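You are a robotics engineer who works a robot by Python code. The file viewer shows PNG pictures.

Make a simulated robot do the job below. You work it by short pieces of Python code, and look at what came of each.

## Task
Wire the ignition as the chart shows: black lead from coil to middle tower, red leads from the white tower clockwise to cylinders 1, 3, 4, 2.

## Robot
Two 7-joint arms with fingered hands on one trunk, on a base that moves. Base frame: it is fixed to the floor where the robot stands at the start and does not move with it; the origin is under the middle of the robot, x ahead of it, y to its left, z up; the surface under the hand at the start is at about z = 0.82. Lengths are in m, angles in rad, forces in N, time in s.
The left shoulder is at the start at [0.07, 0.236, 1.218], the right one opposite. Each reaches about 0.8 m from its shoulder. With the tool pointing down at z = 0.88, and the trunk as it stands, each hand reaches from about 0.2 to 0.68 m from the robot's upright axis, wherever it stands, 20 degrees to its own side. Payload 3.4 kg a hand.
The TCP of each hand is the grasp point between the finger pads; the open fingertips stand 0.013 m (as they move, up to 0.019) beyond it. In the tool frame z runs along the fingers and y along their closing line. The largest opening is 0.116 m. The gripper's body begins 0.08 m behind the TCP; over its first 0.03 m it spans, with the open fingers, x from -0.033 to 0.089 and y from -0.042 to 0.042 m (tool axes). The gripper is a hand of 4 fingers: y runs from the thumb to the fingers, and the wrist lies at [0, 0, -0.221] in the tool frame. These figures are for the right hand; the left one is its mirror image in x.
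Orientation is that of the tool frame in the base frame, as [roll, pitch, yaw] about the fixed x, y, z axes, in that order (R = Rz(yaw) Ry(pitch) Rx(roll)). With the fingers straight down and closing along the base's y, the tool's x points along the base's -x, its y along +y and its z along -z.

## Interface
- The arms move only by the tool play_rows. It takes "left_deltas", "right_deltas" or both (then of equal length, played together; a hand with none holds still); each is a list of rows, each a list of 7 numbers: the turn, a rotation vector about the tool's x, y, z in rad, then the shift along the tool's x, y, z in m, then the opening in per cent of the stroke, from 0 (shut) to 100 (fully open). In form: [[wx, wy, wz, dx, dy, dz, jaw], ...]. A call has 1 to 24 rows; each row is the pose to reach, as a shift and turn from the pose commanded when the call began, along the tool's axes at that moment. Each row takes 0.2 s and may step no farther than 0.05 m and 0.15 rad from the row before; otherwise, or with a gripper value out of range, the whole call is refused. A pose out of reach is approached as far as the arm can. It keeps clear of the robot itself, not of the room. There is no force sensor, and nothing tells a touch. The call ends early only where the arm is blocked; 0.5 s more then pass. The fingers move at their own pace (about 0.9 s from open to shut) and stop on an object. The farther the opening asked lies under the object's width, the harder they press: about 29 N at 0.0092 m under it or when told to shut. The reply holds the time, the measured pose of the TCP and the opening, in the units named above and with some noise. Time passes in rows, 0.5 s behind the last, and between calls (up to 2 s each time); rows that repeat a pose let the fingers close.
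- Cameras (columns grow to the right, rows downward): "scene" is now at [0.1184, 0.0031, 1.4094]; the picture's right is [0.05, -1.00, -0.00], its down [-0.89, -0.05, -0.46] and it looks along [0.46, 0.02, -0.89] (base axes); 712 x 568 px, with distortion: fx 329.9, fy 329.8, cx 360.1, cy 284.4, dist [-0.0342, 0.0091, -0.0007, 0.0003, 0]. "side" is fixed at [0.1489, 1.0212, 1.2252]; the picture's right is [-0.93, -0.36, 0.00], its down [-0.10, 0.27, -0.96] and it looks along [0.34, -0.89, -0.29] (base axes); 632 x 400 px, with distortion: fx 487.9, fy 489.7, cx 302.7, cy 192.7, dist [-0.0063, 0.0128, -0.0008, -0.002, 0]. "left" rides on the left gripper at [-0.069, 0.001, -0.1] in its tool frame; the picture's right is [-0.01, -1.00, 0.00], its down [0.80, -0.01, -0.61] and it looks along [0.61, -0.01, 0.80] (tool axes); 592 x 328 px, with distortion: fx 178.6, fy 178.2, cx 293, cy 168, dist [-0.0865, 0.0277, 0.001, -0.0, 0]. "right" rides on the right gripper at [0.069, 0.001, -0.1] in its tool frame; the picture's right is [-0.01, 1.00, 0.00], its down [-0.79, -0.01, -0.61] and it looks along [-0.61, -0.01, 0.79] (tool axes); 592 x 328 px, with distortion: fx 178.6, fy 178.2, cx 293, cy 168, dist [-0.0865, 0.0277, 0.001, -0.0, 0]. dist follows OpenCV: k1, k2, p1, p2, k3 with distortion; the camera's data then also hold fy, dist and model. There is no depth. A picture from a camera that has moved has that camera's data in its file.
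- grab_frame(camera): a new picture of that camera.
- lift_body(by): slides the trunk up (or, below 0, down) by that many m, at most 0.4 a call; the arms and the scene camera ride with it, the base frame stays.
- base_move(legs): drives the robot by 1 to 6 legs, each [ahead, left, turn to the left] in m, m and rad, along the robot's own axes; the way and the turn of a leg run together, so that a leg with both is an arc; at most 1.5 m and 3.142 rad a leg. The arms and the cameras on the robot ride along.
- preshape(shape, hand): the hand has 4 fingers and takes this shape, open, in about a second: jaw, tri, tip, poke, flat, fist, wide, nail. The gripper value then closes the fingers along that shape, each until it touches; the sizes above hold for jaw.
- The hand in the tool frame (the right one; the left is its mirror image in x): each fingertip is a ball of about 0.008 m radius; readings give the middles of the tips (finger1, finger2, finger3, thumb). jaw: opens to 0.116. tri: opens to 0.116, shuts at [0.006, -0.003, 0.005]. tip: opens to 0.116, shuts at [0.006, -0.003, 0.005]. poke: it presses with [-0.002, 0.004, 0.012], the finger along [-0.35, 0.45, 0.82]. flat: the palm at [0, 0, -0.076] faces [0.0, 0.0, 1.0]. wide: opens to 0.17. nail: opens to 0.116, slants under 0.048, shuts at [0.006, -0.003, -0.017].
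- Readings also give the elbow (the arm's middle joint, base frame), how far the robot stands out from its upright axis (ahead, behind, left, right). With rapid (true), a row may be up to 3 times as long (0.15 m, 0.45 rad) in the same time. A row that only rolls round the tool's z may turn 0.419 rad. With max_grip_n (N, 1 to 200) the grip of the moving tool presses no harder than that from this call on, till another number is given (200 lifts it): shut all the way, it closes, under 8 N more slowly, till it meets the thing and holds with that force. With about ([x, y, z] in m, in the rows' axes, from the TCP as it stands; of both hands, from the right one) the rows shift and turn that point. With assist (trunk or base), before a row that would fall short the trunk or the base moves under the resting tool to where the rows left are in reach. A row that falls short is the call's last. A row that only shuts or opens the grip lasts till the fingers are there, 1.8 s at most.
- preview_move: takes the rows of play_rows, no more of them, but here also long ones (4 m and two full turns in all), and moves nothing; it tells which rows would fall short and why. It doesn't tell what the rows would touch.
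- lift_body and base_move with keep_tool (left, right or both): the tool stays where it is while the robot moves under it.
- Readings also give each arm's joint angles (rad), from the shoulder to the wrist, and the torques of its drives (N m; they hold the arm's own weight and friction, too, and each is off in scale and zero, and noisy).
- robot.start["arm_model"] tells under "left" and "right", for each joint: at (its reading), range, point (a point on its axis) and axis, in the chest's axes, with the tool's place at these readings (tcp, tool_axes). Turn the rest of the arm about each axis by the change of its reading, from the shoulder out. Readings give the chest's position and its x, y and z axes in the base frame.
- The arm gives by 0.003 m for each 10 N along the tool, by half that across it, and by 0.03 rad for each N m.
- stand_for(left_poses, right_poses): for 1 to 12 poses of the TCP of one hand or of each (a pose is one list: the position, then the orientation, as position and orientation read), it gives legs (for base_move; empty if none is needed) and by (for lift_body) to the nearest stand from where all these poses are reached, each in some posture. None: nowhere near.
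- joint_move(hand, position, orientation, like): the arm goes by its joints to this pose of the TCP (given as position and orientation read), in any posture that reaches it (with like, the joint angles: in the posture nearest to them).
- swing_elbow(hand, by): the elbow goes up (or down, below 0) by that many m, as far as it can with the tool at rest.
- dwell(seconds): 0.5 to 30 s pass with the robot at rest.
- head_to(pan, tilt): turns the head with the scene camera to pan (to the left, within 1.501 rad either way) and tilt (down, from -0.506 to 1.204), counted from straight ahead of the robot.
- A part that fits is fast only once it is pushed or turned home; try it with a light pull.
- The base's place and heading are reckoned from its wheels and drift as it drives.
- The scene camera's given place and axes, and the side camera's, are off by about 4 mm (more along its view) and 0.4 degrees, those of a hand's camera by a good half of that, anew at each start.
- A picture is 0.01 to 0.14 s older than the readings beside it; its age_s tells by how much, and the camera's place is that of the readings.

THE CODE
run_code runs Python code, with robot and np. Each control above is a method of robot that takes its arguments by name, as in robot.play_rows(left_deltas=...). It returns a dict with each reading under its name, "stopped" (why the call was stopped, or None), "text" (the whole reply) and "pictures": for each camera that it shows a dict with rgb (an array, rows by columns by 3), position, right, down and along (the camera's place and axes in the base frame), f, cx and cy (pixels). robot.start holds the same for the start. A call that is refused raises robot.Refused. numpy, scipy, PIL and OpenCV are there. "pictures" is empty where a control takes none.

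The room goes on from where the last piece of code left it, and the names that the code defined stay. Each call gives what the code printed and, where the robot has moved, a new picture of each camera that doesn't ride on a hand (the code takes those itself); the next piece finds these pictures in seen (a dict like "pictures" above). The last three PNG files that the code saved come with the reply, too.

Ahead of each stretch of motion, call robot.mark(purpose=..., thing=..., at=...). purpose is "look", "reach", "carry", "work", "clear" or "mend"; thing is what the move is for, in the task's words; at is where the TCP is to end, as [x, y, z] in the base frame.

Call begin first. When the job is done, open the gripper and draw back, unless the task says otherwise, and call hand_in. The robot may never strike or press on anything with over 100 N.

Request:
begin()

```text
The code runs in /workdir/runs/start0.
time: 0.0
left_position: [0.4274, 0.1499, 1.2013]
left_orientation: [-3.141, -0.001, 3.142]
left_finger_gap: 0.116
left_shape: jaw
left_fingertips: [[-0.0193, 0.0654, 0.005], [0.0189, 0.0663, 0.0048], [0.019, -0.066, 0.0053], [-0.0187, -0.0652, 0.0054]]
left_joint angles: [1.836, 0.682, -1.244, 1.733, -1.264, 2.011, -0.415]
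left_joint torques: [11.21, -0.54, 4.97, -1.36, 0.03, 0.05, 0.02]
left_elbow: [0.2919, 0.3879, 1.2885]
right_position: [0.3972, -0.1866, 1.1408]
right_orientation: [-3.14, -0.003, 3.142]
right_finger_gap: 0.116
right_shape: jaw
right_fingertips: [[0.019, 0.0659, 0.0047], [-0.0188, 0.066, 0.0048], [-0.0189, -0.066, 0.005], [0.0193, -0.0661, 0.0051]]
right_joint angles: [1.553, 0.867, -1.072, 2.016, -1.36, 2.011, 2.763]
right_joint torques: [6.52, 0.29, 3.61, -0.34, 0.0, 0.1, -0.08]
right_elbow: [0.2649, -0.4289, 1.2296]
trunk travel left (down, up): [-0.725, 0.215]
robot x, y, heading: [0.0002, 0.0006, -0.003]
stands out: [0.523, 0.263, 0.459, 0.501]
chest position: [0.0029, -0.0006, 1.2187]
chest axes: [[1.0, 0.0, -0.0028], [0.0, 1.0, 0.0002], [0.0028, -0.0002, 1.0]]
head pan, tilt: [0.052, 1.087]
at 0 s; pictures: scene, side
```

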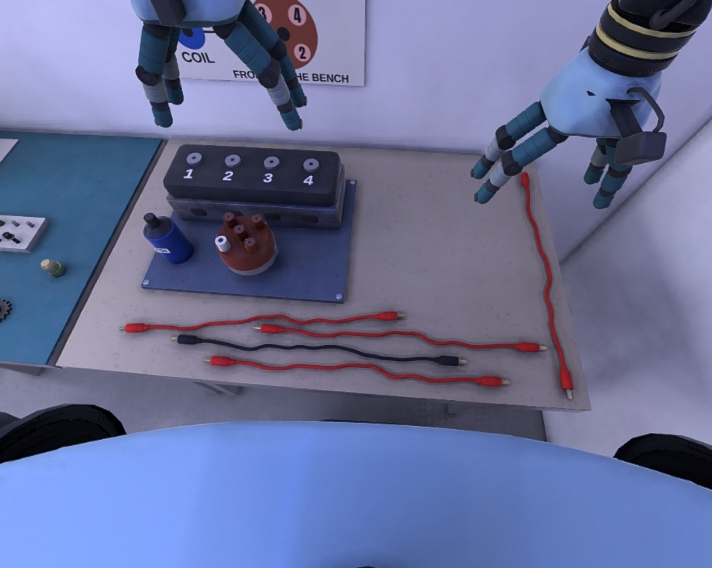

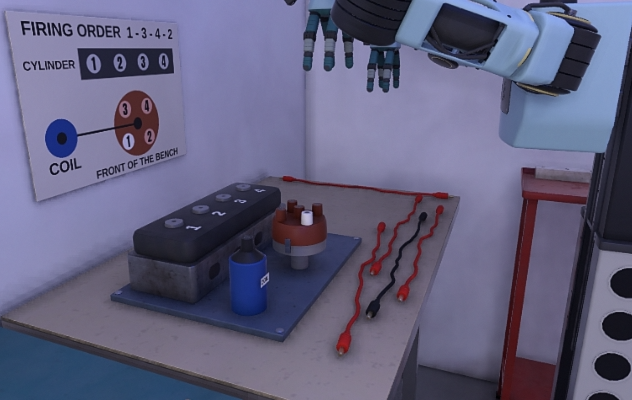

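```python
import numpy as np, cv2
from PIL import Image
print(robot.start.keys())
print(robot.start['arm_model'])
for k,p in robot.start['pictures'].items():
    print(k,{a:b for a,b in p.items() if a!='rgb'})
P={}
for c in ['scene','side','left','right']:
    r=robot.grab_frame(camera=c)
    P[c]=r['pictures'][c]
    print(c,{a:b for a,b in P[c].items() if a!='rgb'})
def crop(p,x0,y0,x1,y1,s,name):
    im=Image.fromarray(p['rgb']).crop((x0,y0,x1,y1)).resize((int((x1-x0)*s),int((y1-y0)*s)),Image.BICUBIC)
    im.save(name)
crop(P['scene'],120,130,380,320,5,'a.png')
crop(P['side'],100,160,480,380,3.5,'b.png')
im=np.vstack([P['left']['rgb'],P['right']['rgb']])
Image.fromarray(im).resize((1184,1312),Image.BICUBIC).save('c.png')
```

```text
dict_keys(['stopped', 'text', 'time', 'left_position', 'left_orientation', 'left_finger_gap', 'left_shape', 'left_fingertips', 'left_joint angles', 'left_joint torques', 'left_elbow', 'right_position', 'right_orientation', 'right_finger_gap', 'right_shape', 'right_fingertips', 'right_joint angles', 'right_joint torques', 'right_elbow', 'trunk travel left (down, up)', 'robot x, y, heading', 'stands out', 'chest position', 'chest axes', 'head pan, tilt', 'pictures', 'arm_model'])
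{'left': {'at': [1.83539, 0.68207, -1.24494, 1.73259, -1.26327, 2.01044, -0.41609], 'range': [[-1.15192, 2.96706], [-0.40143, 2.56563], [-2.56563, 2.56563], [0.03491, 2.51327], [-2.86234, 2.86234], [-2.00713, 2.00713], [-3.00197, 3.00197]], 'point': [[0.0666, 0.1694, 0.0002], [0.0666, 0.2363, 0.0002], [0.1281, 0.288, 0.017], [0.2855, 0.3876, 0.0697], [0.3444, 0.3217, 0.1191], [0.4196, 0.151, 0.2074], [0.4198, 0.151, 0.1524]], 'axis': [[0.0, -1.0, 0.0002], [-0.2641, 0.0002, 0.9645], [-0.7488, -0.6304, -0.2049], [0.4448, -0.2487, -0.8604], [-0.3643, 0.8274, -0.4275], [0.9144, 0.4047, 0.004], [-0.0045, 0.0003, 1.0]], 'slides': [False, False, False, False, False, False, False], 'tcp': [0.4205, 0.1509, -0.0141], 'tool_axes': [[-1.0, -0.0006, -0.0045], [-0.0006, 1.0, -0.0003], [0.0045, -0.0003, -1.0]]}, 'right': {'at': [1.55369, 0.86795, -1.07198, 2.01586, -1.35979, 2.01027, 2.76286], 'range': [[-1.15192, 2.96706], [-0.40143, 2.56563], [-2.56563, 2.56563], [0.03491, 2.51327], [-2.86234, 2.86234], [-2.00713, 2.00713], [-3.00197, 3.00197]], 'point': [[0.0666, -0.169, 0.0003], [0.0666, -0.2359, 0.0003], [0.1197, -0.2985, -0.0004], [0.2628, -0.4283, 0.0113], [0.3202, -0.3594, 0.0583], [0.3889, -0.1858, 0.1464], [0.3891, -0.1858, 0.0914]], 'axis': [[0.0, -1.0, 0.0002], [-0.0144, -0.0002, -0.9999], [0.6463, -0.763, -0.0091], [-0.3524, -0.309, 0.8834], [0.3327, 0.8409, 0.4269], [-0.9291, 0.3698, -0.0041], [0.0044, -0.0001, -1.0]], 'slides': [False, False, False, False, False, False, False], 'tcp': [0.3899, -0.1858, -0.0751], 'tool_axes': [[-1.0, 0.0001, -0.0044], [0.0001, 1.0, -0.0001], [0.0044, -0.0001, -1.0]]}}
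scene {'position': array([0.1184, 0.0031, 1.4094]), 'right': array([ 5.310e-02, -9.986e-01, -3.000e-04]), 'down': array([-0.8851, -0.0469, -0.4631]), 'along': array([ 0.4624,  0.0249, -0.8863]), 'f': 329.9, 'cx': 360.1, 'cy': 284.4, 'fy': 329.8, 'dist': array([-0.0342,  0.0091, -0.0007,  0.0003,  0.    ]), 'model': 'radial', 'age_s': 0.032}
right {'position': array([ 0.3271, -0.1861,  1.2408]), 'right': array([0.0096, 1.    , 0.0015]), 'down': array([ 0.7962, -0.0085,  0.605 ]), 'along': array([ 0.605 , -0.0046, -0.7962]), 'f': 178.6, 'cx': 293.0, 'cy': 168.0, 'fy': 178.2, 'dist': array([-0.0865,  0.0277,  0.001 , -0.    ,  0.    ]), 'model': 'radial', 'age_s': 0.022}
left {'position': array([0.4976, 0.1514, 1.3017]), 'right': array([ 0.0111, -1.    , -0.0011]), 'down': array([-0.7946, -0.0095,  0.6071]), 'along': array([-0.6071, -0.0059, -0.7946]), 'f': 178.6, 'cx': 293.0, 'cy': 168.0, 'fy': 178.2, 'dist': array([-0.0865,  0.0277,  0.001 , -0.    ,  0.    ]), 'model': 'radial', 'age_s': 0.043}
side {'position': array([0.1489, 1.0212, 1.2252]), 'right': array([-0.9331, -0.3595,  0.    ]), 'down': array([-0.1027,  0.2665, -0.9584]), 'along': array([ 0.3446, -0.8943, -0.2856]), 'f': 487.9, 'cx': 302.7, 'cy': 192.7, 'fy': 489.7, 'dist': array([-0.0063,  0.0128, -0.0008, -0.002 ,  0.    ]), 'model': 'radial', 'age_s': 0.064}
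scene {'position': array([0.1184, 0.0031, 1.4094]), 'right': array([ 5.310e-02, -9.986e-01, -3.000e-04]), 'down': array([-0.8851, -0.0469, -0.4631]), 'along': array([ 0.4624,  0.0249, -0.8863]), 'f': 329.9, 'cx': 360.1, 'cy': 284.4, 'fy': 329.8, 'dist': array([-0.0342,  0.0091, -0.0007,  0.0003,  0.    ]), 'model': 'radial', 'age_s': 0.032}
side {'position': array([0.1489, 1.0212, 1.2252]), 'right': array([-0.9331, -0.3595,  0.    ]), 'down': array([-0.1027,  0.2665, -0.9584]), 'along': array([ 0.3446, -0.8943, -0.2856]), 'f': 487.9, 'cx': 302.7, 'cy': 192.7, 'fy': 489.7, 'dist': array([-0.0063,  0.0128, -0.0008, -0.002 ,  0.    ]), 'model': 'radial', 'age_s': 0.064}
left {'position': array([0.4976, 0.1514, 1.3017]), 'right': array([ 0.0111, -1.    , -0.0011]), 'down': array([-0.7946, -0.0095,  0.6071]), 'along': array([-0.6071, -0.0059, -0.7946]), 'f': 178.6, 'cx': 293.0, 'cy': 168.0, 'fy': 178.2, 'dist': array([-0.0865,  0.0277,  0.001 , -0.    ,  0.    ]), 'model': 'radial', 'age_s': 0.043}
right {'position': array([ 0.3271, -0.1861,  1.2408]), 'right': array([0.0096, 1.    , 0.0015]), 'down': array([ 0.7962, -0.0085,  0.605 ]), 'along': array([ 0.605 , -0.0046, -0.7962]), 'f': 178.6, 'cx': 293.0, 'cy': 168.0, 'fy': 178.2, 'dist': array([-0.0865,  0.0277,  0.001 , -0.    ,  0.    ]), 'model': 'radial', 'age_s': 0.022}
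at 0 s; pictures: a.png, b.png, c.png
```

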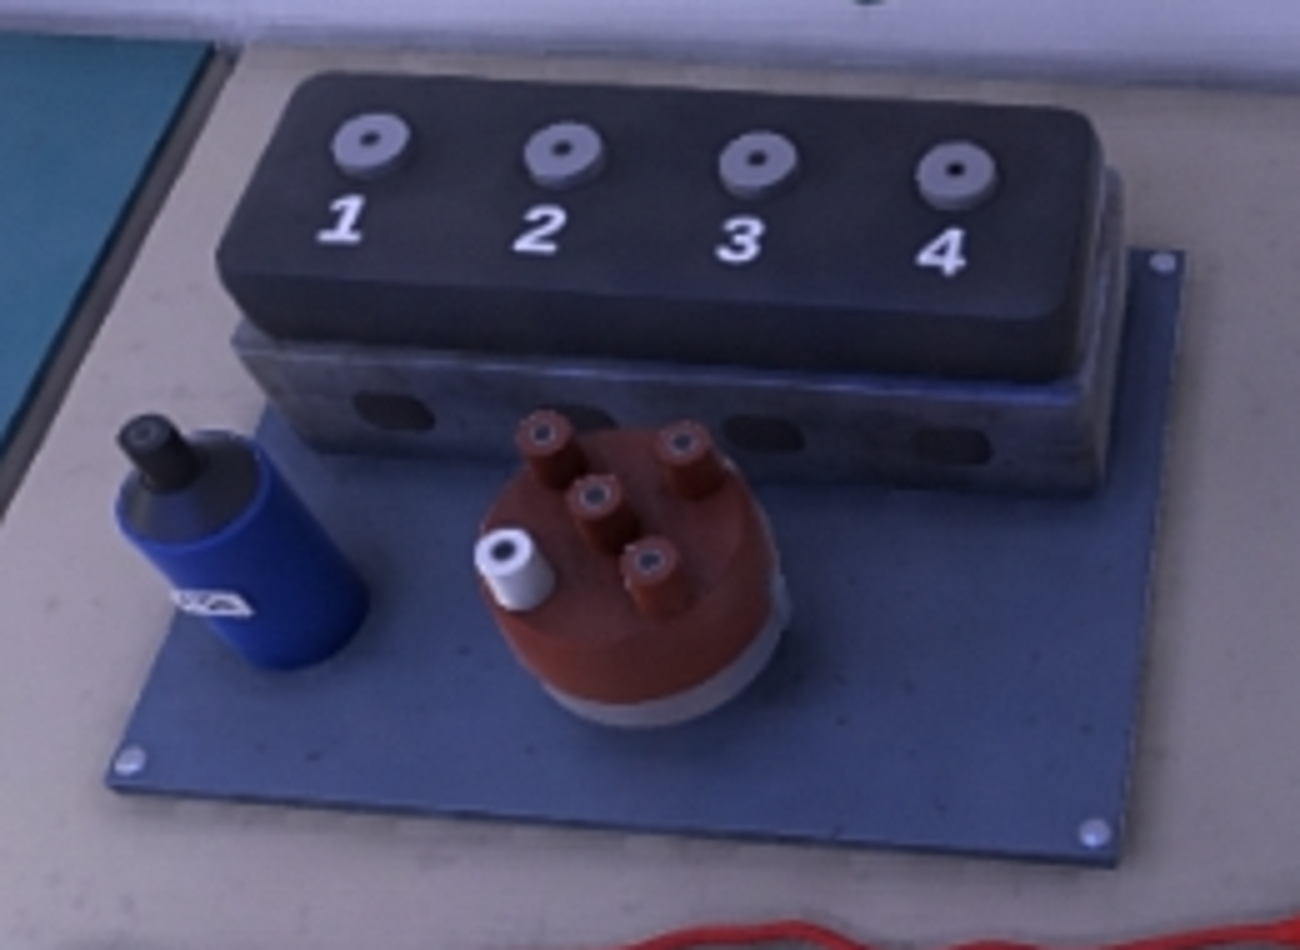

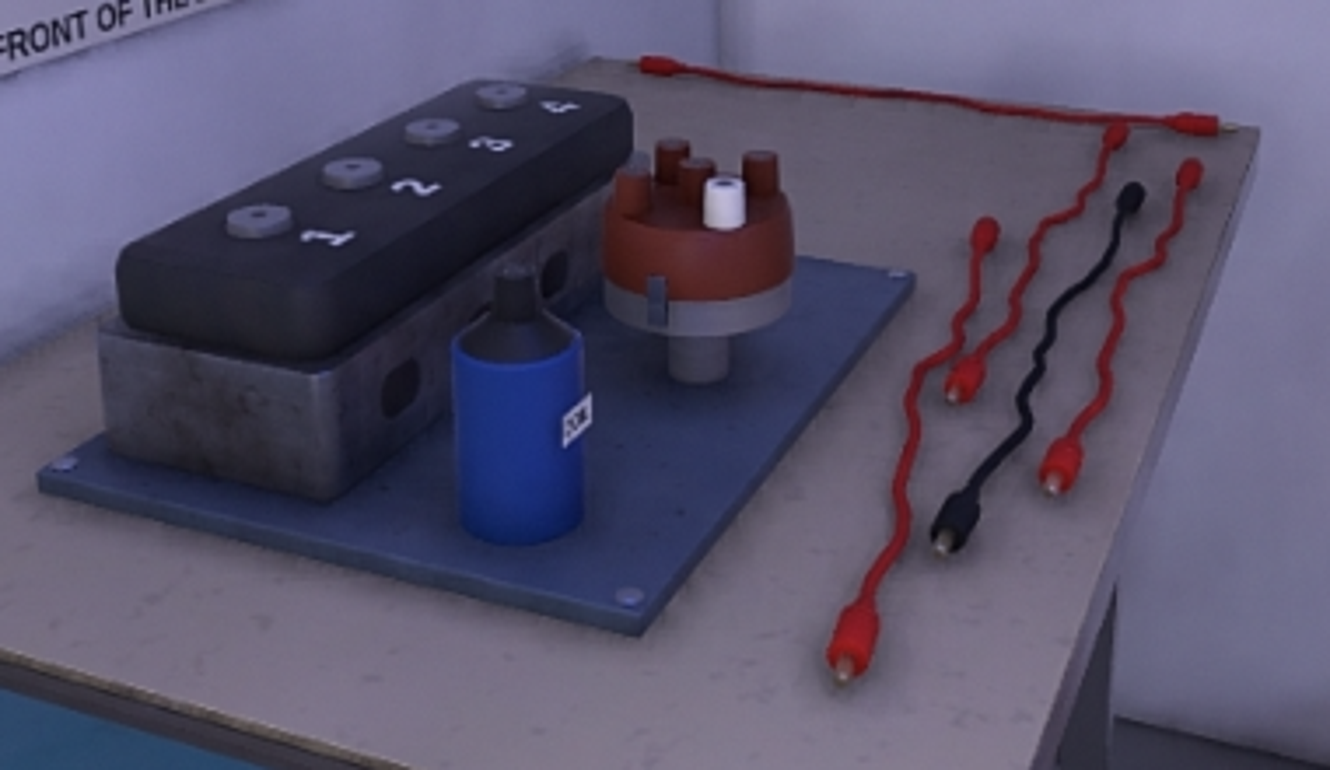

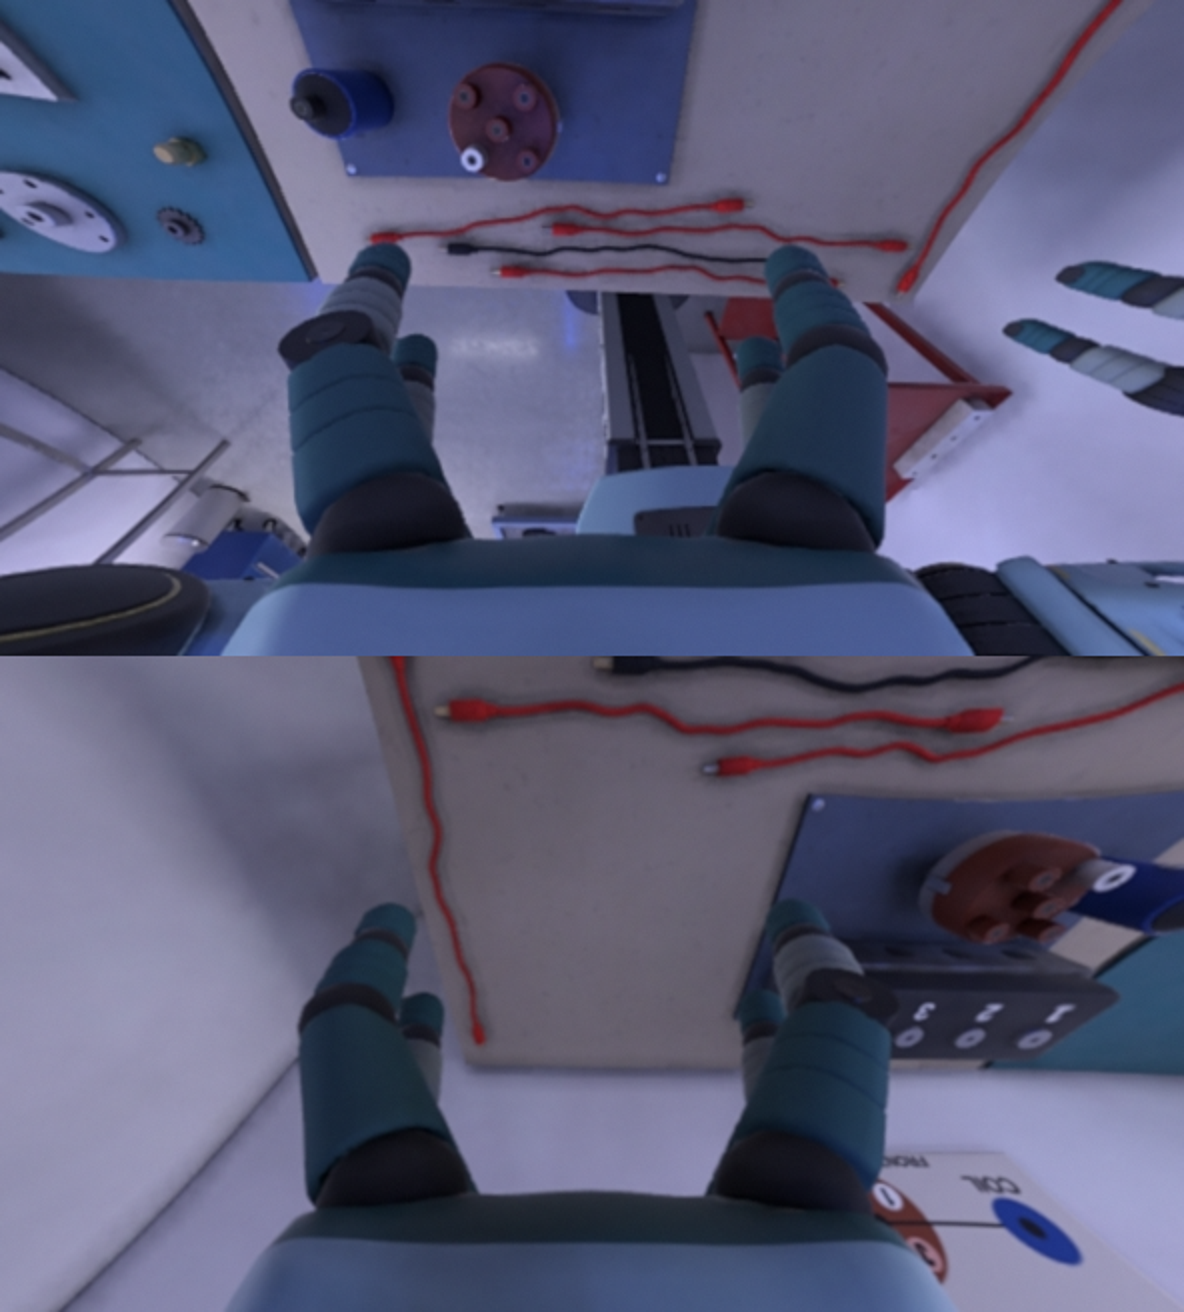

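```python
from scipy.spatial.transform import Rotation as Rot
from scipy.optimize import least_squares
def K(p): return np.array([[p['f'],0,p['cx']],[0,p['fy'],p['cy']],[0,0,1.]])
def RC(p):
    R=np.array([p['right'],p['down'],p['along']],float)
    u,s,vt=np.linalg.svd(R); return u@vt
def ray(p,uv):
    n=cv2.undistortPointsIter(np.array([[uv]],float),K(p),np.array(p['dist'],float),None,None,(3,100,1e-9))[0,0]
    d=RC(p).T@np.array([n[0],n[1],1]); return np.array(p['position'],float),d/np.linalg.norm(d)
def proj(p,X):
    X=np.atleast_2d(np.array(X,float)); c=(X-p['position'])@RC(p).T
    return cv2.projectPoints(c,np.zeros(3),np.zeros(3),K(p),np.array(p['dist'],float))[0][:,0]
def onz(p,uv,z):
    o,d=ray(p,uv); return o+d*(z-o[2])/d[2]
def tri(obs):
    A=np.zeros((3,3));b=np.zeros(3)
    for p,uv in obs:
        o,d=ray(p,uv);M=np.eye(3)-np.outer(d,d);A+=M;b+=M@o
    X=np.linalg.solve(A,b)
    return X,[np.round(proj(p,X)[0]-uv,1) for p,uv in obs]
np.set_printoptions(precision=4,suppress=True,linewidth=160)
def avg(c,n=8):
    ps=[robot.grab_frame(camera=c)['pictures'][c] for i in range(n)]
    q=dict(ps[0]); q['rgb']=np.clip(np.mean([p['rgb'].astype(float) for p in ps],0)+.5,0,255).astype(np.uint8)
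    for k in ['position','right','down','along']: q[k]=np.mean([p[k] for p in ps],0)
    return q
from PIL import ImageDraw
def gcrop(p,x0,y0,x1,y1,s,name=None,step=10,pts=None,gain=1.0):
    a=np.clip(p['rgb'].astype(float)*gain,0,255).astype(np.uint8)
    im=Image.fromarray(a).crop((x0,y0,x1,y1)).resize((int((x1-x0)*s),int((y1-y0)*s)),Image.BICUBIC)
    d=ImageDraw.Draw(im)
    for x in range((x0//step+1)*step,x1,step):
        X=(x-x0+.5)*s; d.line([X,0,X,8],fill=(255,255,0)); d.text((X-8,10),str(x),fill=(255,255,0))
    for y in range((y0//step+1)*step,y1,step):
        Y=(y-y0+.5)*s; d.line([0,Y,8,Y],fill=(255,255,0)); d.text((10,Y-5),str(y),fill=(255,255,0))
    if pts is not None:
        for u,v in pts:
            X=(u-x0+.5)*s;Y=(v-y0+.5)*s
            d.line([X-4,Y,X+4,Y],fill=(0,255,0)); d.line([X,Y-4,X,Y+4],fill=(0,255,0))
    if name: im.save(name)
    return im
P0={c:avg(c) for c in ['scene','side','left','right']}
gcrop(P0['scene'],110,295,360,385,6,'a.png',gain=1.3)
gcrop(P0['scene'],360,295,600,415,6,'b.png',gain=1.3)
gcrop(P0['side'],0,0,200,210,5,'c.png',step=20)
```

```text
at 0 s; pictures: a.png, b.png, c.png
```

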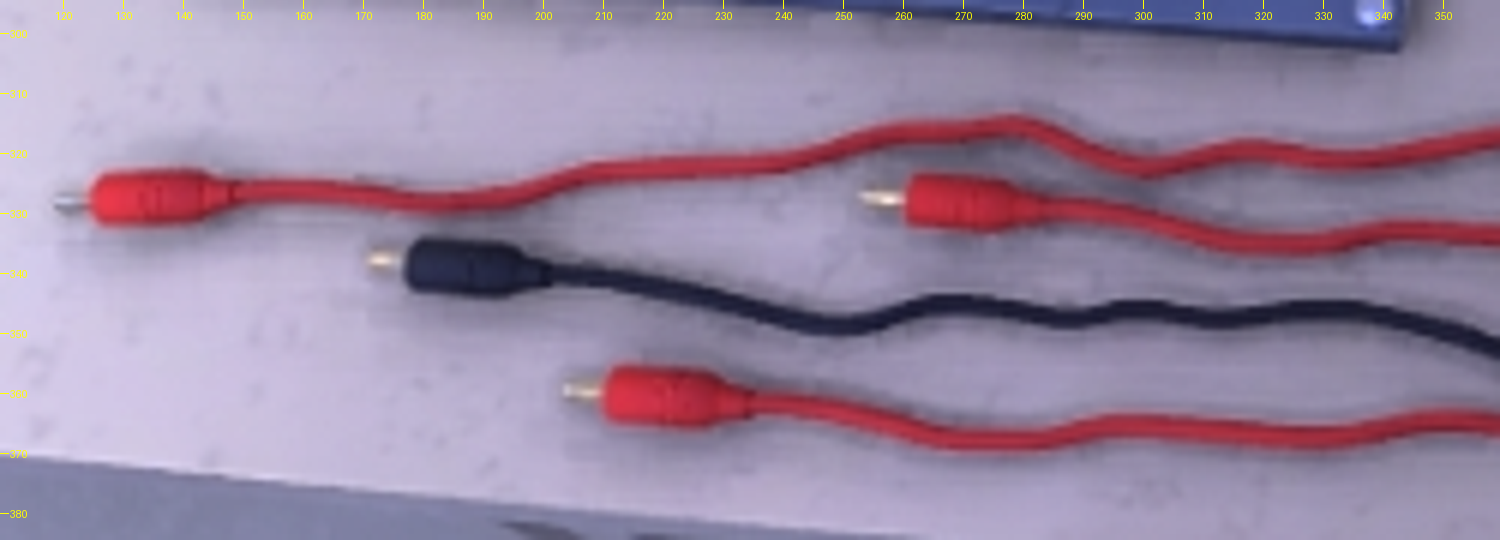

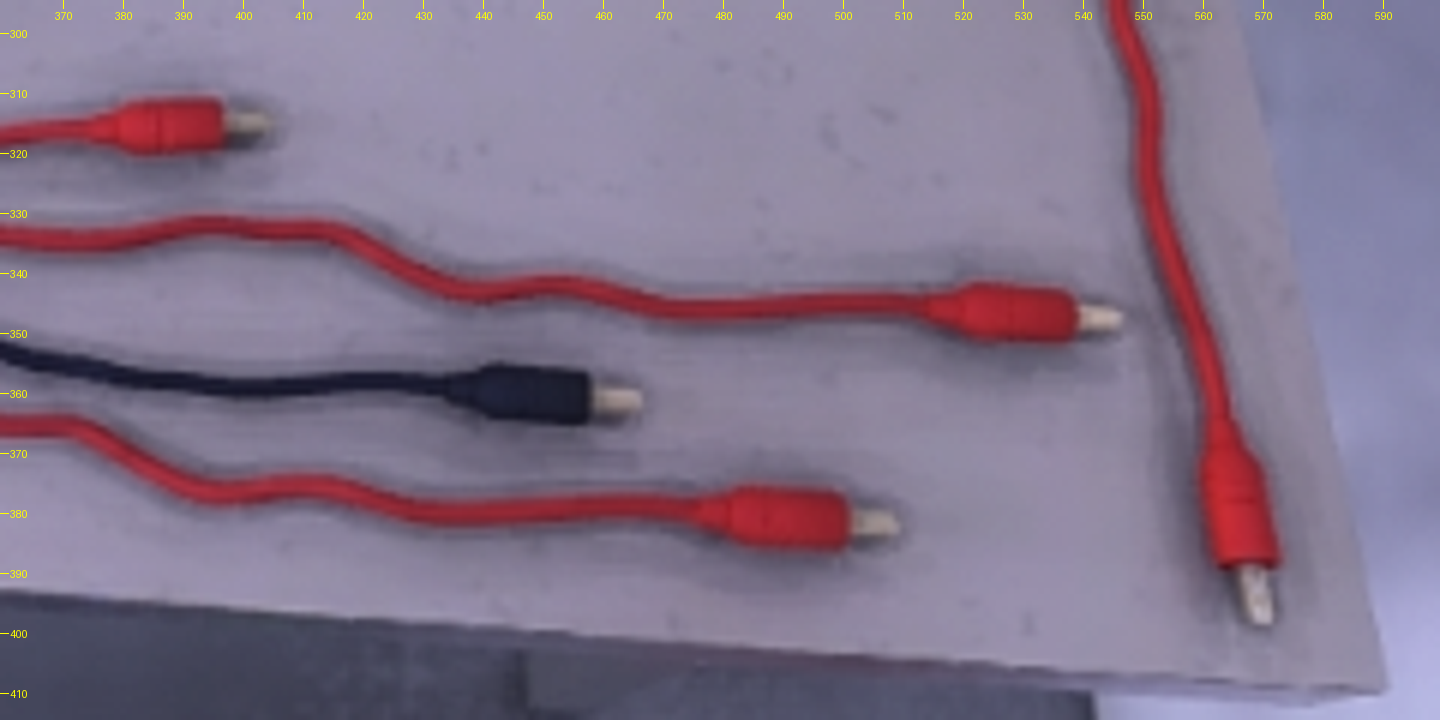

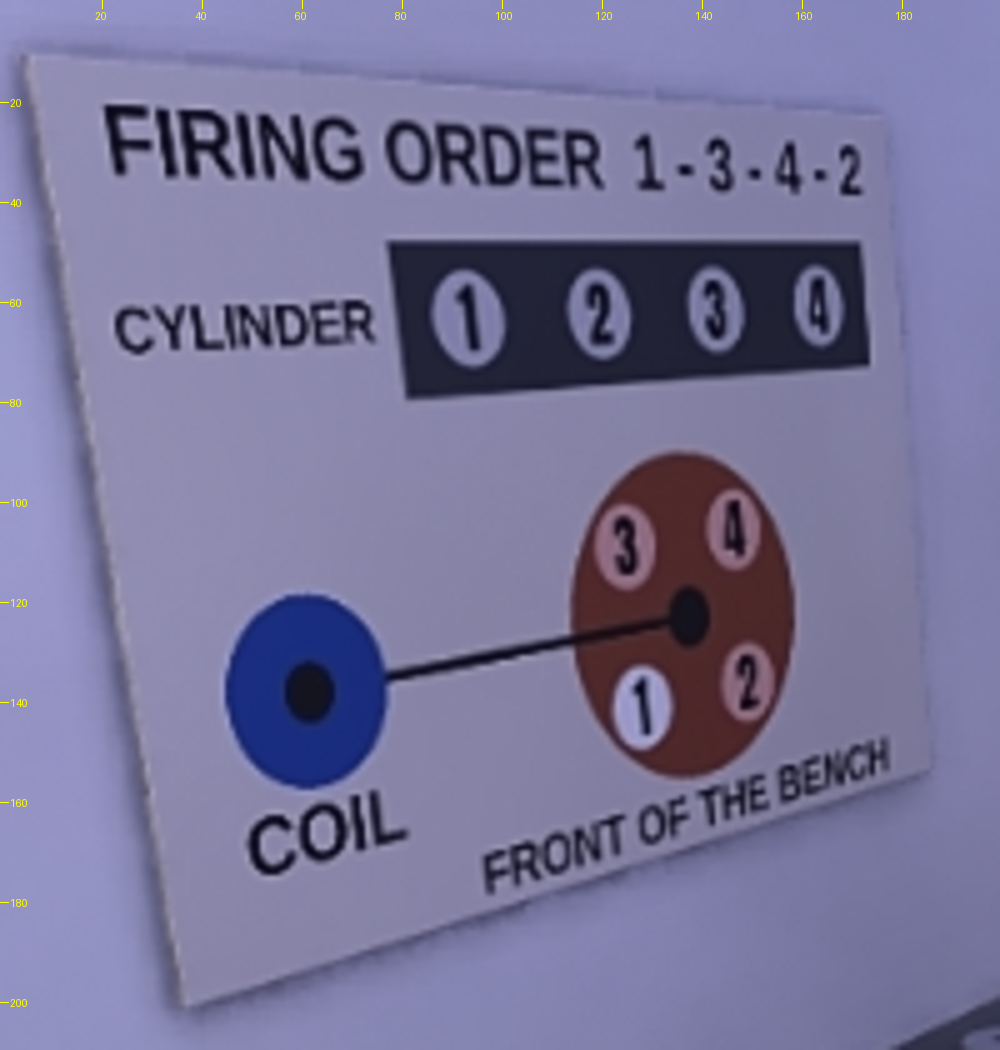

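```python
gcrop(P0['scene'],135,145,335,265,7,'a.png',gain=1.4)
gcrop(P0['side'],150,170,340,270,7,'b.png',gain=1.6)
gcrop(P0['left'],130,10,350,150,6,'c.png',gain=1.4)
```

```text
at 0 s; pictures: a.png, b.png, c.png
```

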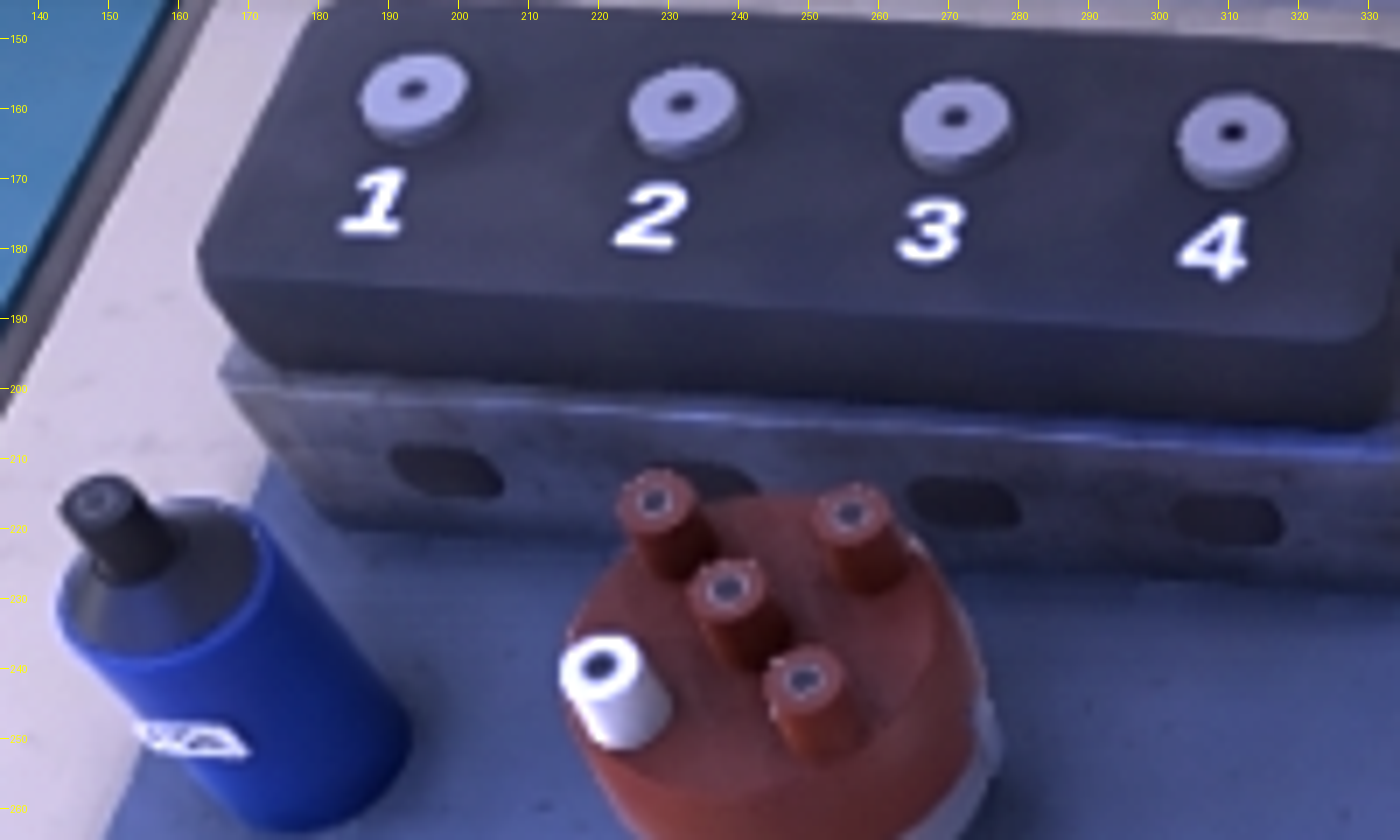

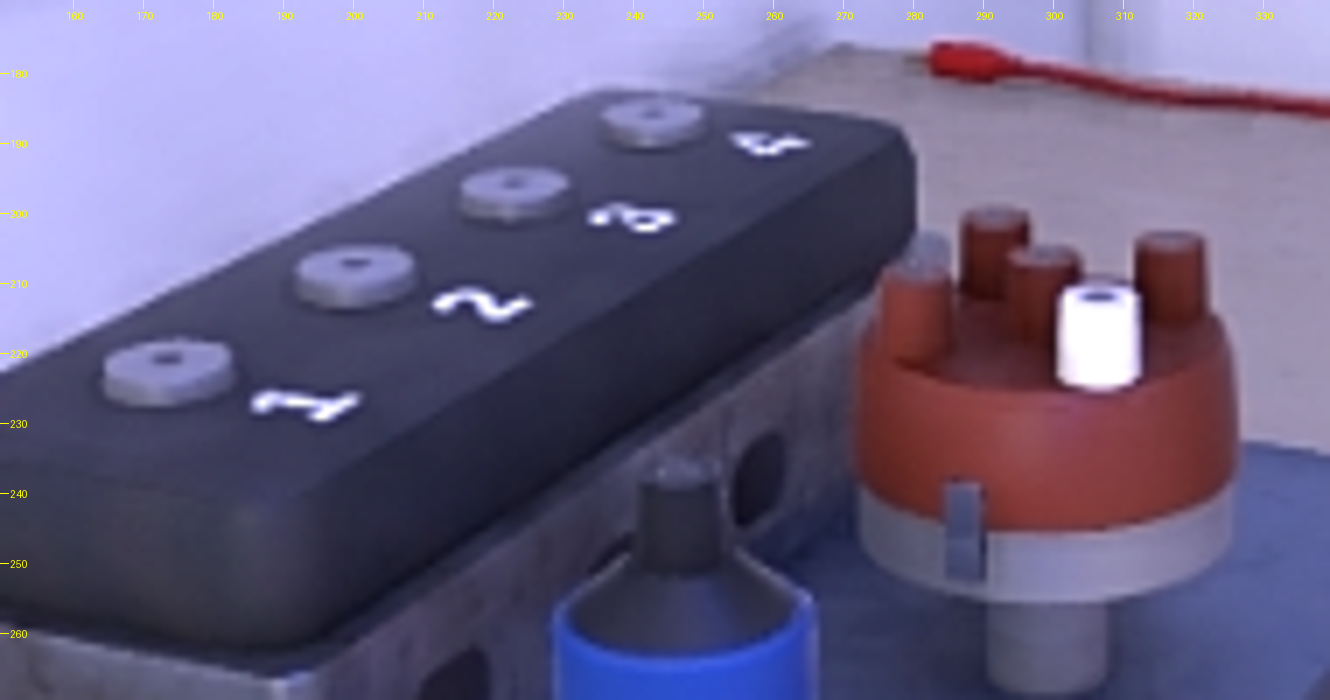

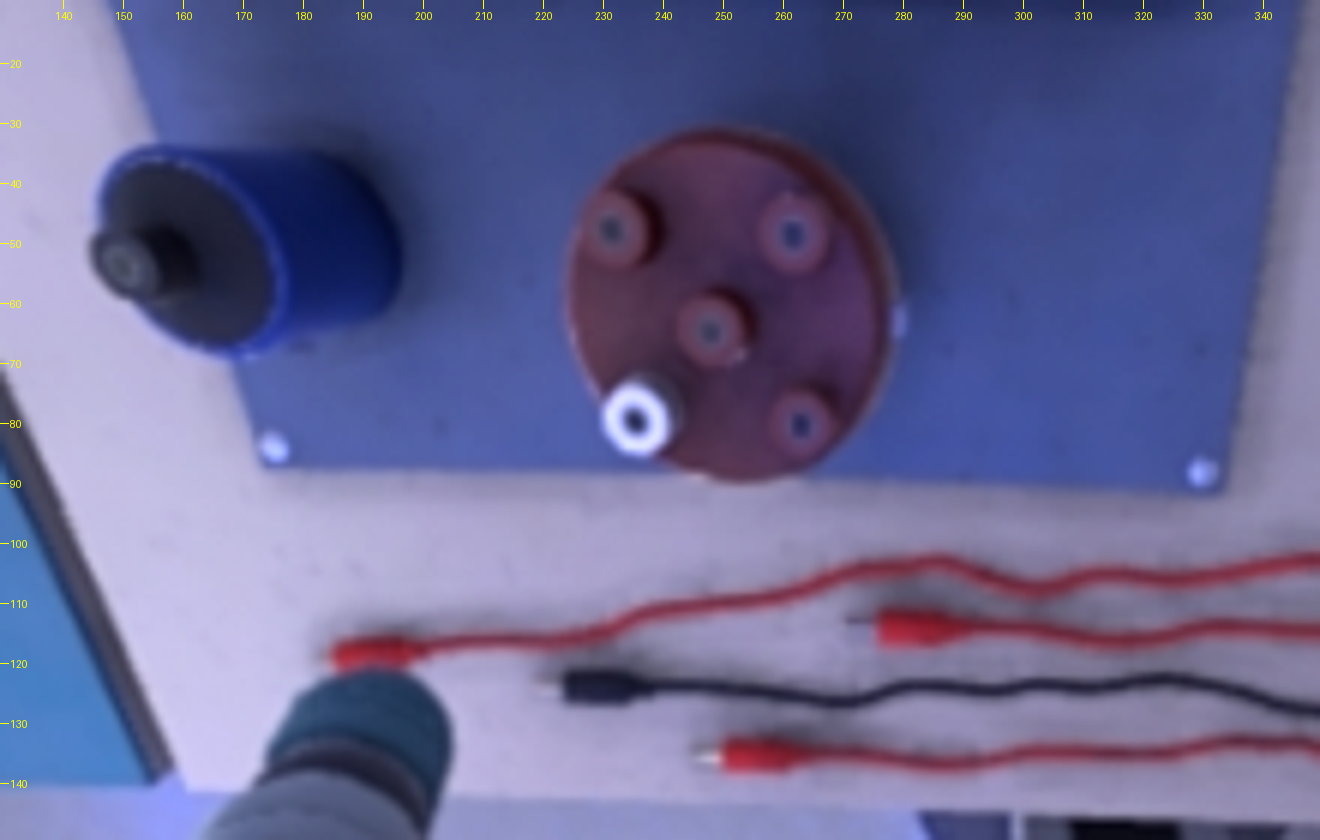

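```python
def cp(x0,y0,s,X,Y): return (x0+X/s-.5,y0+Y/s-.5)
sc=lambda X,Y:cp(135,145,7,X,Y)
sd=lambda X,Y:cp(150,170,7,X,Y)
lf=lambda X,Y:cp(130,10,6,X,Y)
OBS={
'c1':dict(scene=sc(413,90),side=sd(168,359)),
'c2':dict(scene=sc(682,103),side=sd(354,263)),
'c3':dict(scene=sc(955,117),side=sd(514,183)),
'c4':dict(scene=sc(1232,132),side=sd(653,113)),
'coil':dict(scene=sc(96,502),side=sd(679,470),left=lf(123,264)),
'tW':dict(scene=sc(599,666),side=sd(1099,295),left=lf(636,420)),
'tM':dict(scene=sc(727,589),side=sd(1044,255),left=lf(711,332)),
't3':dict(scene=sc(654,501),side=sd(917,271),left=lf(612,230)),
't4':dict(scene=sc(850,513),side=sd(995,215),left=lf(793,233)),
't2':dict(scene=sc(804,679),side=sd(1171,241),left=lf(801,425)),
}
for k,o in OBS.items():
    X,r=tri([(P0[c],np.array(uv)) for c,uv in o.items()]); print(k,X,r)
gcrop(P0['side'],270,170,470,370,6,'a.png',gain=1.4)
gcrop(P0['right'],190,0,592,215,3.6,'b.png',gain=1.6)
gcrop(P0['scene'],490,160,570,230,8,'c.png',gain=1.4)
```

```text
c1 [0.6352 0.37   0.9421] [array([-0. , -0.1]), array([0.1, 0.1])]
c2 [0.6336 0.2898 0.942 ] [array([-0. , -0.2]), array([0.1, 0.2])]
c3 [0.6317 0.2097 0.9415] [array([-0. , -0.2]), array([0.1, 0.1])]
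c4 [0.6296 0.1295 0.9412] [array([-0. , -0.1]), array([0.1, 0.1])]
coil [0.4777 0.4033 0.9477] [array([ 0.5, -0.3]), array([0.7, 0.4]), array([-0.9, -0.2])]
tW [0.4334 0.2589 0.9479] [array([ 0.7, -0.3]), array([1.1, 0.1]), array([-1. , -0.6])]
tM [0.4582 0.2328 0.9475] [array([ 0.6, -0.2]), array([1.2, 0.1]), array([-1.1, -0.9])]
t3 [0.4842 0.2577 0.9478] [array([ 0.7, -0.1]), array([0.8, 0.1]), array([-1.1, -0.7])]
t4 [0.4832 0.2065 0.9478] [array([ 0.7, -0.3]), array([1. , 0.1]), array([-1.2, -0.7])]
t2 [0.432  0.208  0.9473] [array([ 0.5, -0.1]), array([ 1.1, -0.1]), array([-0.9, -0.9])]
at 0 s; pictures: a.png, b.png, c.png
```

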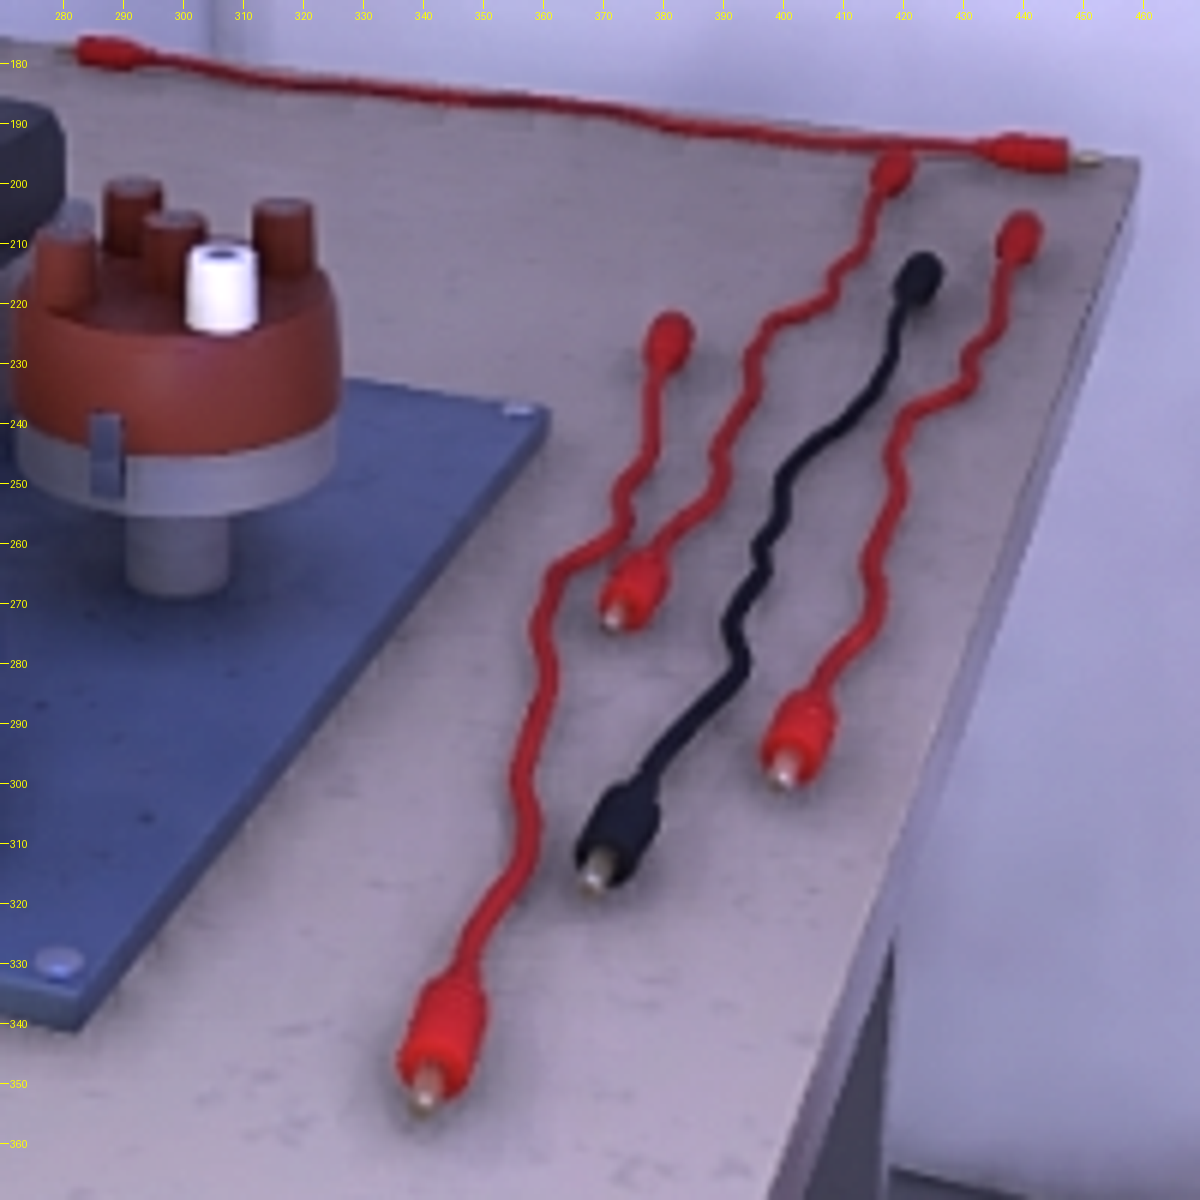

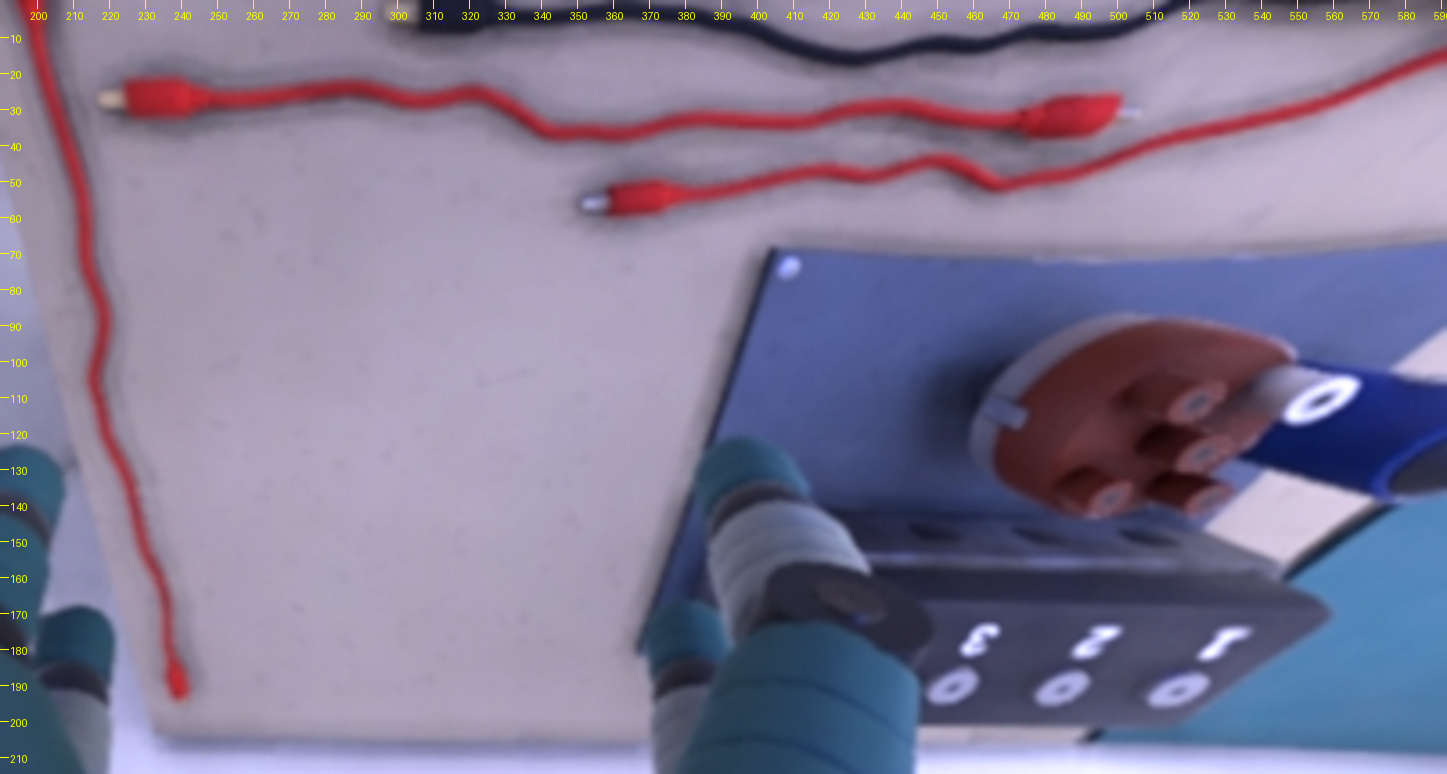

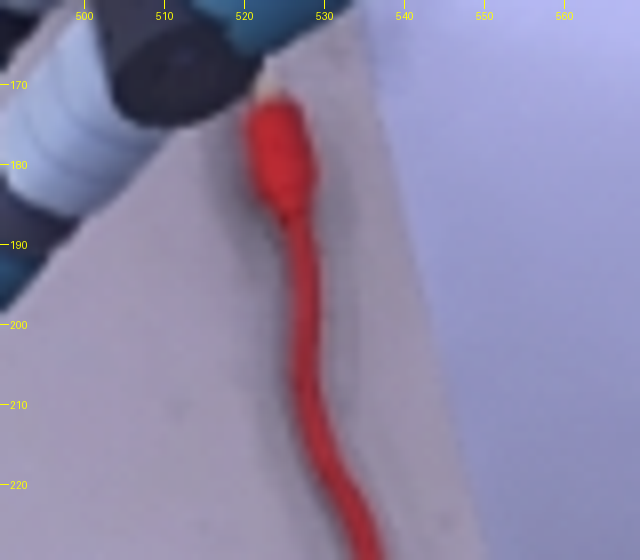

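```python
sa=lambda X,Y:cp(110,295,6,X,Y)
sb=lambda X,Y:cp(360,295,6,X,Y)
s2=lambda X,Y:cp(270,170,6,X,Y)
rt=lambda X,Y:cp(190,0,3.6,X,Y)
OB2={
'A_Ltip':dict(scene=sa(56,203),side=s2(424,1103)),
'B_Ltip':dict(scene=sa(862,197),side=s2(611,622),right=rt(1139,112),left=lf(846,622)),
'K_Ltip':dict(scene=sa(368,259),side=s2(593,884),left=lf(536,686)),
'C_Ltip':dict(scene=sa(564,390),side=s2(783,776),left=lf(694,757)),
'A_Rtip':dict(scene=sb(273,122),right=rt(580,203)),
'B_Rtip':dict(scene=sb(1123,319),right=rt(99,99)),
'D_near':dict(scene=sb(1261,624),side=s2(1103,159)),
'screwFL':dict(scene=cp(120,130,5,130,760),side=s2(59,963),left=lf(274,447)),
'screwFR':dict(scene=sa(1369,12),side=s2(518,409),left=lf(1202,472),right=rt(789,266)),
}
for k,o in OB2.items():
    X,r=tri([(P0[c],np.array(uv)) for c,uv in o.items()]); print(k,X,r)
z=0.829
for nm,pts in {'A_L':[sa(56,203),sa(92,201),sa(200,196),sa(232,194)],'K_L':[sa(368,259),sa(405,264),sa(518,271),sa(550,274)],'C_L':[sa(564,390),sa(605,394),sa(718,400),sa(752,403)],'B_L':[sa(862,197),sa(906,199),sa(1010,205),sa(1042,208)],
 'A_R':[sb(273,122),sb(224,124),sb(122,128),sb(92,130)],'B_R':[sb(1123,319),sb(1077,317),sb(960,310),sb(930,308)],'K_R':[sb(642,401),sb(591,398),sb(478,391),sb(448,388)],'C_R':[sb(899,524),sb(850,521),sb(728,515),sb(697,513)],'D_N':[sb(1261,624),sb(1249,566),sb(1228,455),sb(1221,425)]}.items():
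    X=np.array([onz(P0['scene'],p,z) for p in pts]);print(nm,X[:,:2].round(4).tolist(),np.linalg.norm(X-X[0],axis=1))
print(np.linalg.norm(onz(P0['scene'],sb(540,366),z)-onz(P0['scene'],sb(537,423),z)), np.linalg.norm(onz(P0['scene'],sb(615,386),z)-onz(P0['scene'],sb(614,414),z)))
print('D far',onz(P0['scene'],cp(490,160,8,272,95),z),onz(P0['scene'],cp(490,160,8,292,220),z))
for nm,uv in dict(fr=(591,409),fl=(56,365),bl=(168,139),br=(537,155)).items(): print(nm,onz(P0['scene'],uv,0.82))
```

```text
A_Ltip [0.3052 0.4701 0.8282] [array([ 0.1, -0.8]), array([1. , 0.5])]
B_Ltip [0.3211 0.214  0.829 ] [array([ 0. , -0.4]), array([ 1.9, -0.1]), array([-4.6,  3.9]), array([-1.,  1.])]
K_Ltip [0.2925 0.363  0.8276] [array([ 0.7, -0.3]), array([0.8, 0.1]), array([-0.5, -0.1])]
C_Ltip [0.256  0.2911 0.8287] [array([ 0.3, -0.6]), array([1.2, 0. ]), array([-0.3, -0.3])]
A_Rtip [ 0.3578 -0.0696  0.8326] [array([0.5, 0.7]), array([0.5, 0.7])]
B_Rtip [ 0.3064 -0.3243  0.8357] [array([0.7, 0.3]), array([0.7, 0.4])]
D_near [ 0.2228 -0.3509  0.8256] [array([-0.1, -0.9]), array([0.5, 0.1])]
screwFL [0.4038 0.4506 0.831 ] [array([ 0.5, -0. ]), array([0.9, 0.1]), array([-0.7, -0.3])]
screwFR [0.3914 0.0606 0.8308] [array([0.4, 0.1]), array([1.9, 0.1]), array([-1. ,  0.2]), array([-0.8,  2.3])]
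A_L [[0.3034, 0.469], [0.3048, 0.4576], [0.3085, 0.4236], [0.3097, 0.4135]] [0.     0.0114 0.0457 0.0558]
K_L [[0.2914, 0.3633], [0.2905, 0.3513], [0.2904, 0.3154], [0.29, 0.3052]] [0.     0.0121 0.048  0.0582]
C_L [[0.2548, 0.2912], [0.2544, 0.2785], [0.2546, 0.2442], [0.2543, 0.2338]] [0.     0.0127 0.047  0.0574]
B_L [[0.3203, 0.2139], [0.3204, 0.2], [0.3203, 0.1673], [0.3198, 0.1572]] [0.     0.0139 0.0466 0.0567]
A_R [[0.3607, -0.069], [0.3592, -0.0536], [0.3562, -0.0214], [0.355, -0.012]] [0.     0.0155 0.0478 0.0573]
B_R [[0.3091, -0.3269], [0.3091, -0.3129], [0.3096, -0.2773], [0.3098, -0.2682]] [0.     0.014  0.0496 0.0587]
K_R [[0.277, -0.1776], [0.2772, -0.1626], [0.2777, -0.1291], [0.2781, -0.1202]] [0.     0.0151 0.0485 0.0574]
C_R [[0.2444, -0.249], [0.2446, -0.2349], [0.2447, -0.1996], [0.2449, -0.1906]] [0.     0.0142 0.0494 0.0584]
D_N [[0.2208, -0.3487], [0.2369, -0.3489], [0.2688, -0.35], [0.2777, -0.3499]] [0.     0.0161 0.0481 0.0569]
0.017339063158381775 0.008501484427641155
D far [ 0.7541 -0.3635  0.829 ] [ 0.7025 -0.3601  0.829 ]
fr [ 0.2065 -0.3872  0.82  ]
fl [0.2299 0.5663 0.82  ]
bl [0.8365 0.556  0.82  ]
br [ 0.8253 -0.4153  0.82  ]
at 0 s; pictures: none, as the robot has not moved
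```

```python
robot.mark(purpose="reach",thing="black lead's plug",at=[0.290,0.332,0.834])
r=robot.preshape(shape='tip',hand='left')
print(r['text'])
a=avg('left',3); b=avg('scene',3); c=avg('side',3)
gcrop(a,0,0,592,328,2,'a.png',step=50,gain=1.3)
gcrop(b,100,0,340,150,5,'b.png',step=50,gain=1.3)
gcrop(c,270,0,430,110,6,'c.png',step=50,gain=1.3)
```

```text
time: 0.9
left_position: [0.427, 0.1502, 1.2013]
left_orientation: [-3.141, -0.001, 3.142]
left_finger_gap: 0.116
left_shape: tip
left_fingertips: [[-0.0193, 0.0654, 0.005], [0.0189, 0.0663, 0.0048], [0.019, -0.066, 0.0053], [-0.0187, -0.0652, 0.0054]]
left_joint angles: [1.834, 0.682, -1.244, 1.733, -1.262, 2.011, -0.415]
left_joint torques: [11.55, -0.1, 5.46, -1.26, 0.11, 0.06, 0.05]
left_elbow: [0.2887, 0.3877, 1.2837]
right_position: [0.3975, -0.1868, 1.1413]
right_orientation: [-3.14, -0.003, 3.142]
right_finger_gap: 0.116
right_shape: jaw
right_fingertips: [[0.019, 0.0659, 0.0047], [-0.0188, 0.066, 0.0048], [-0.0189, -0.066, 0.005], [0.0193, -0.0661, 0.0051]]
right_joint angles: [1.555, 0.867, -1.072, 2.012, -1.36, 2.012, 2.761]
right_joint torques: [6.64, 0.55, 3.5, -0.38, -0.04, 0.1, -0.08]
right_elbow: [0.2652, -0.4289, 1.23]
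trunk travel left (down, up): [-0.725, 0.215]
robot x, y, heading: [0.0002, 0.0006, -0.003]
stands out: [0.523, 0.263, 0.459, 0.501]
chest position: [0.0028, -0.0006, 1.2187]
chest axes: [[1.0, 0.0, -0.0027], [0.0, 1.0, 0.0002], [0.0027, -0.0002, 1.0]]
head pan, tilt: [0.052, 1.087]
at 1 s; pictures: scene, side, a.png, b.png, c.png
```

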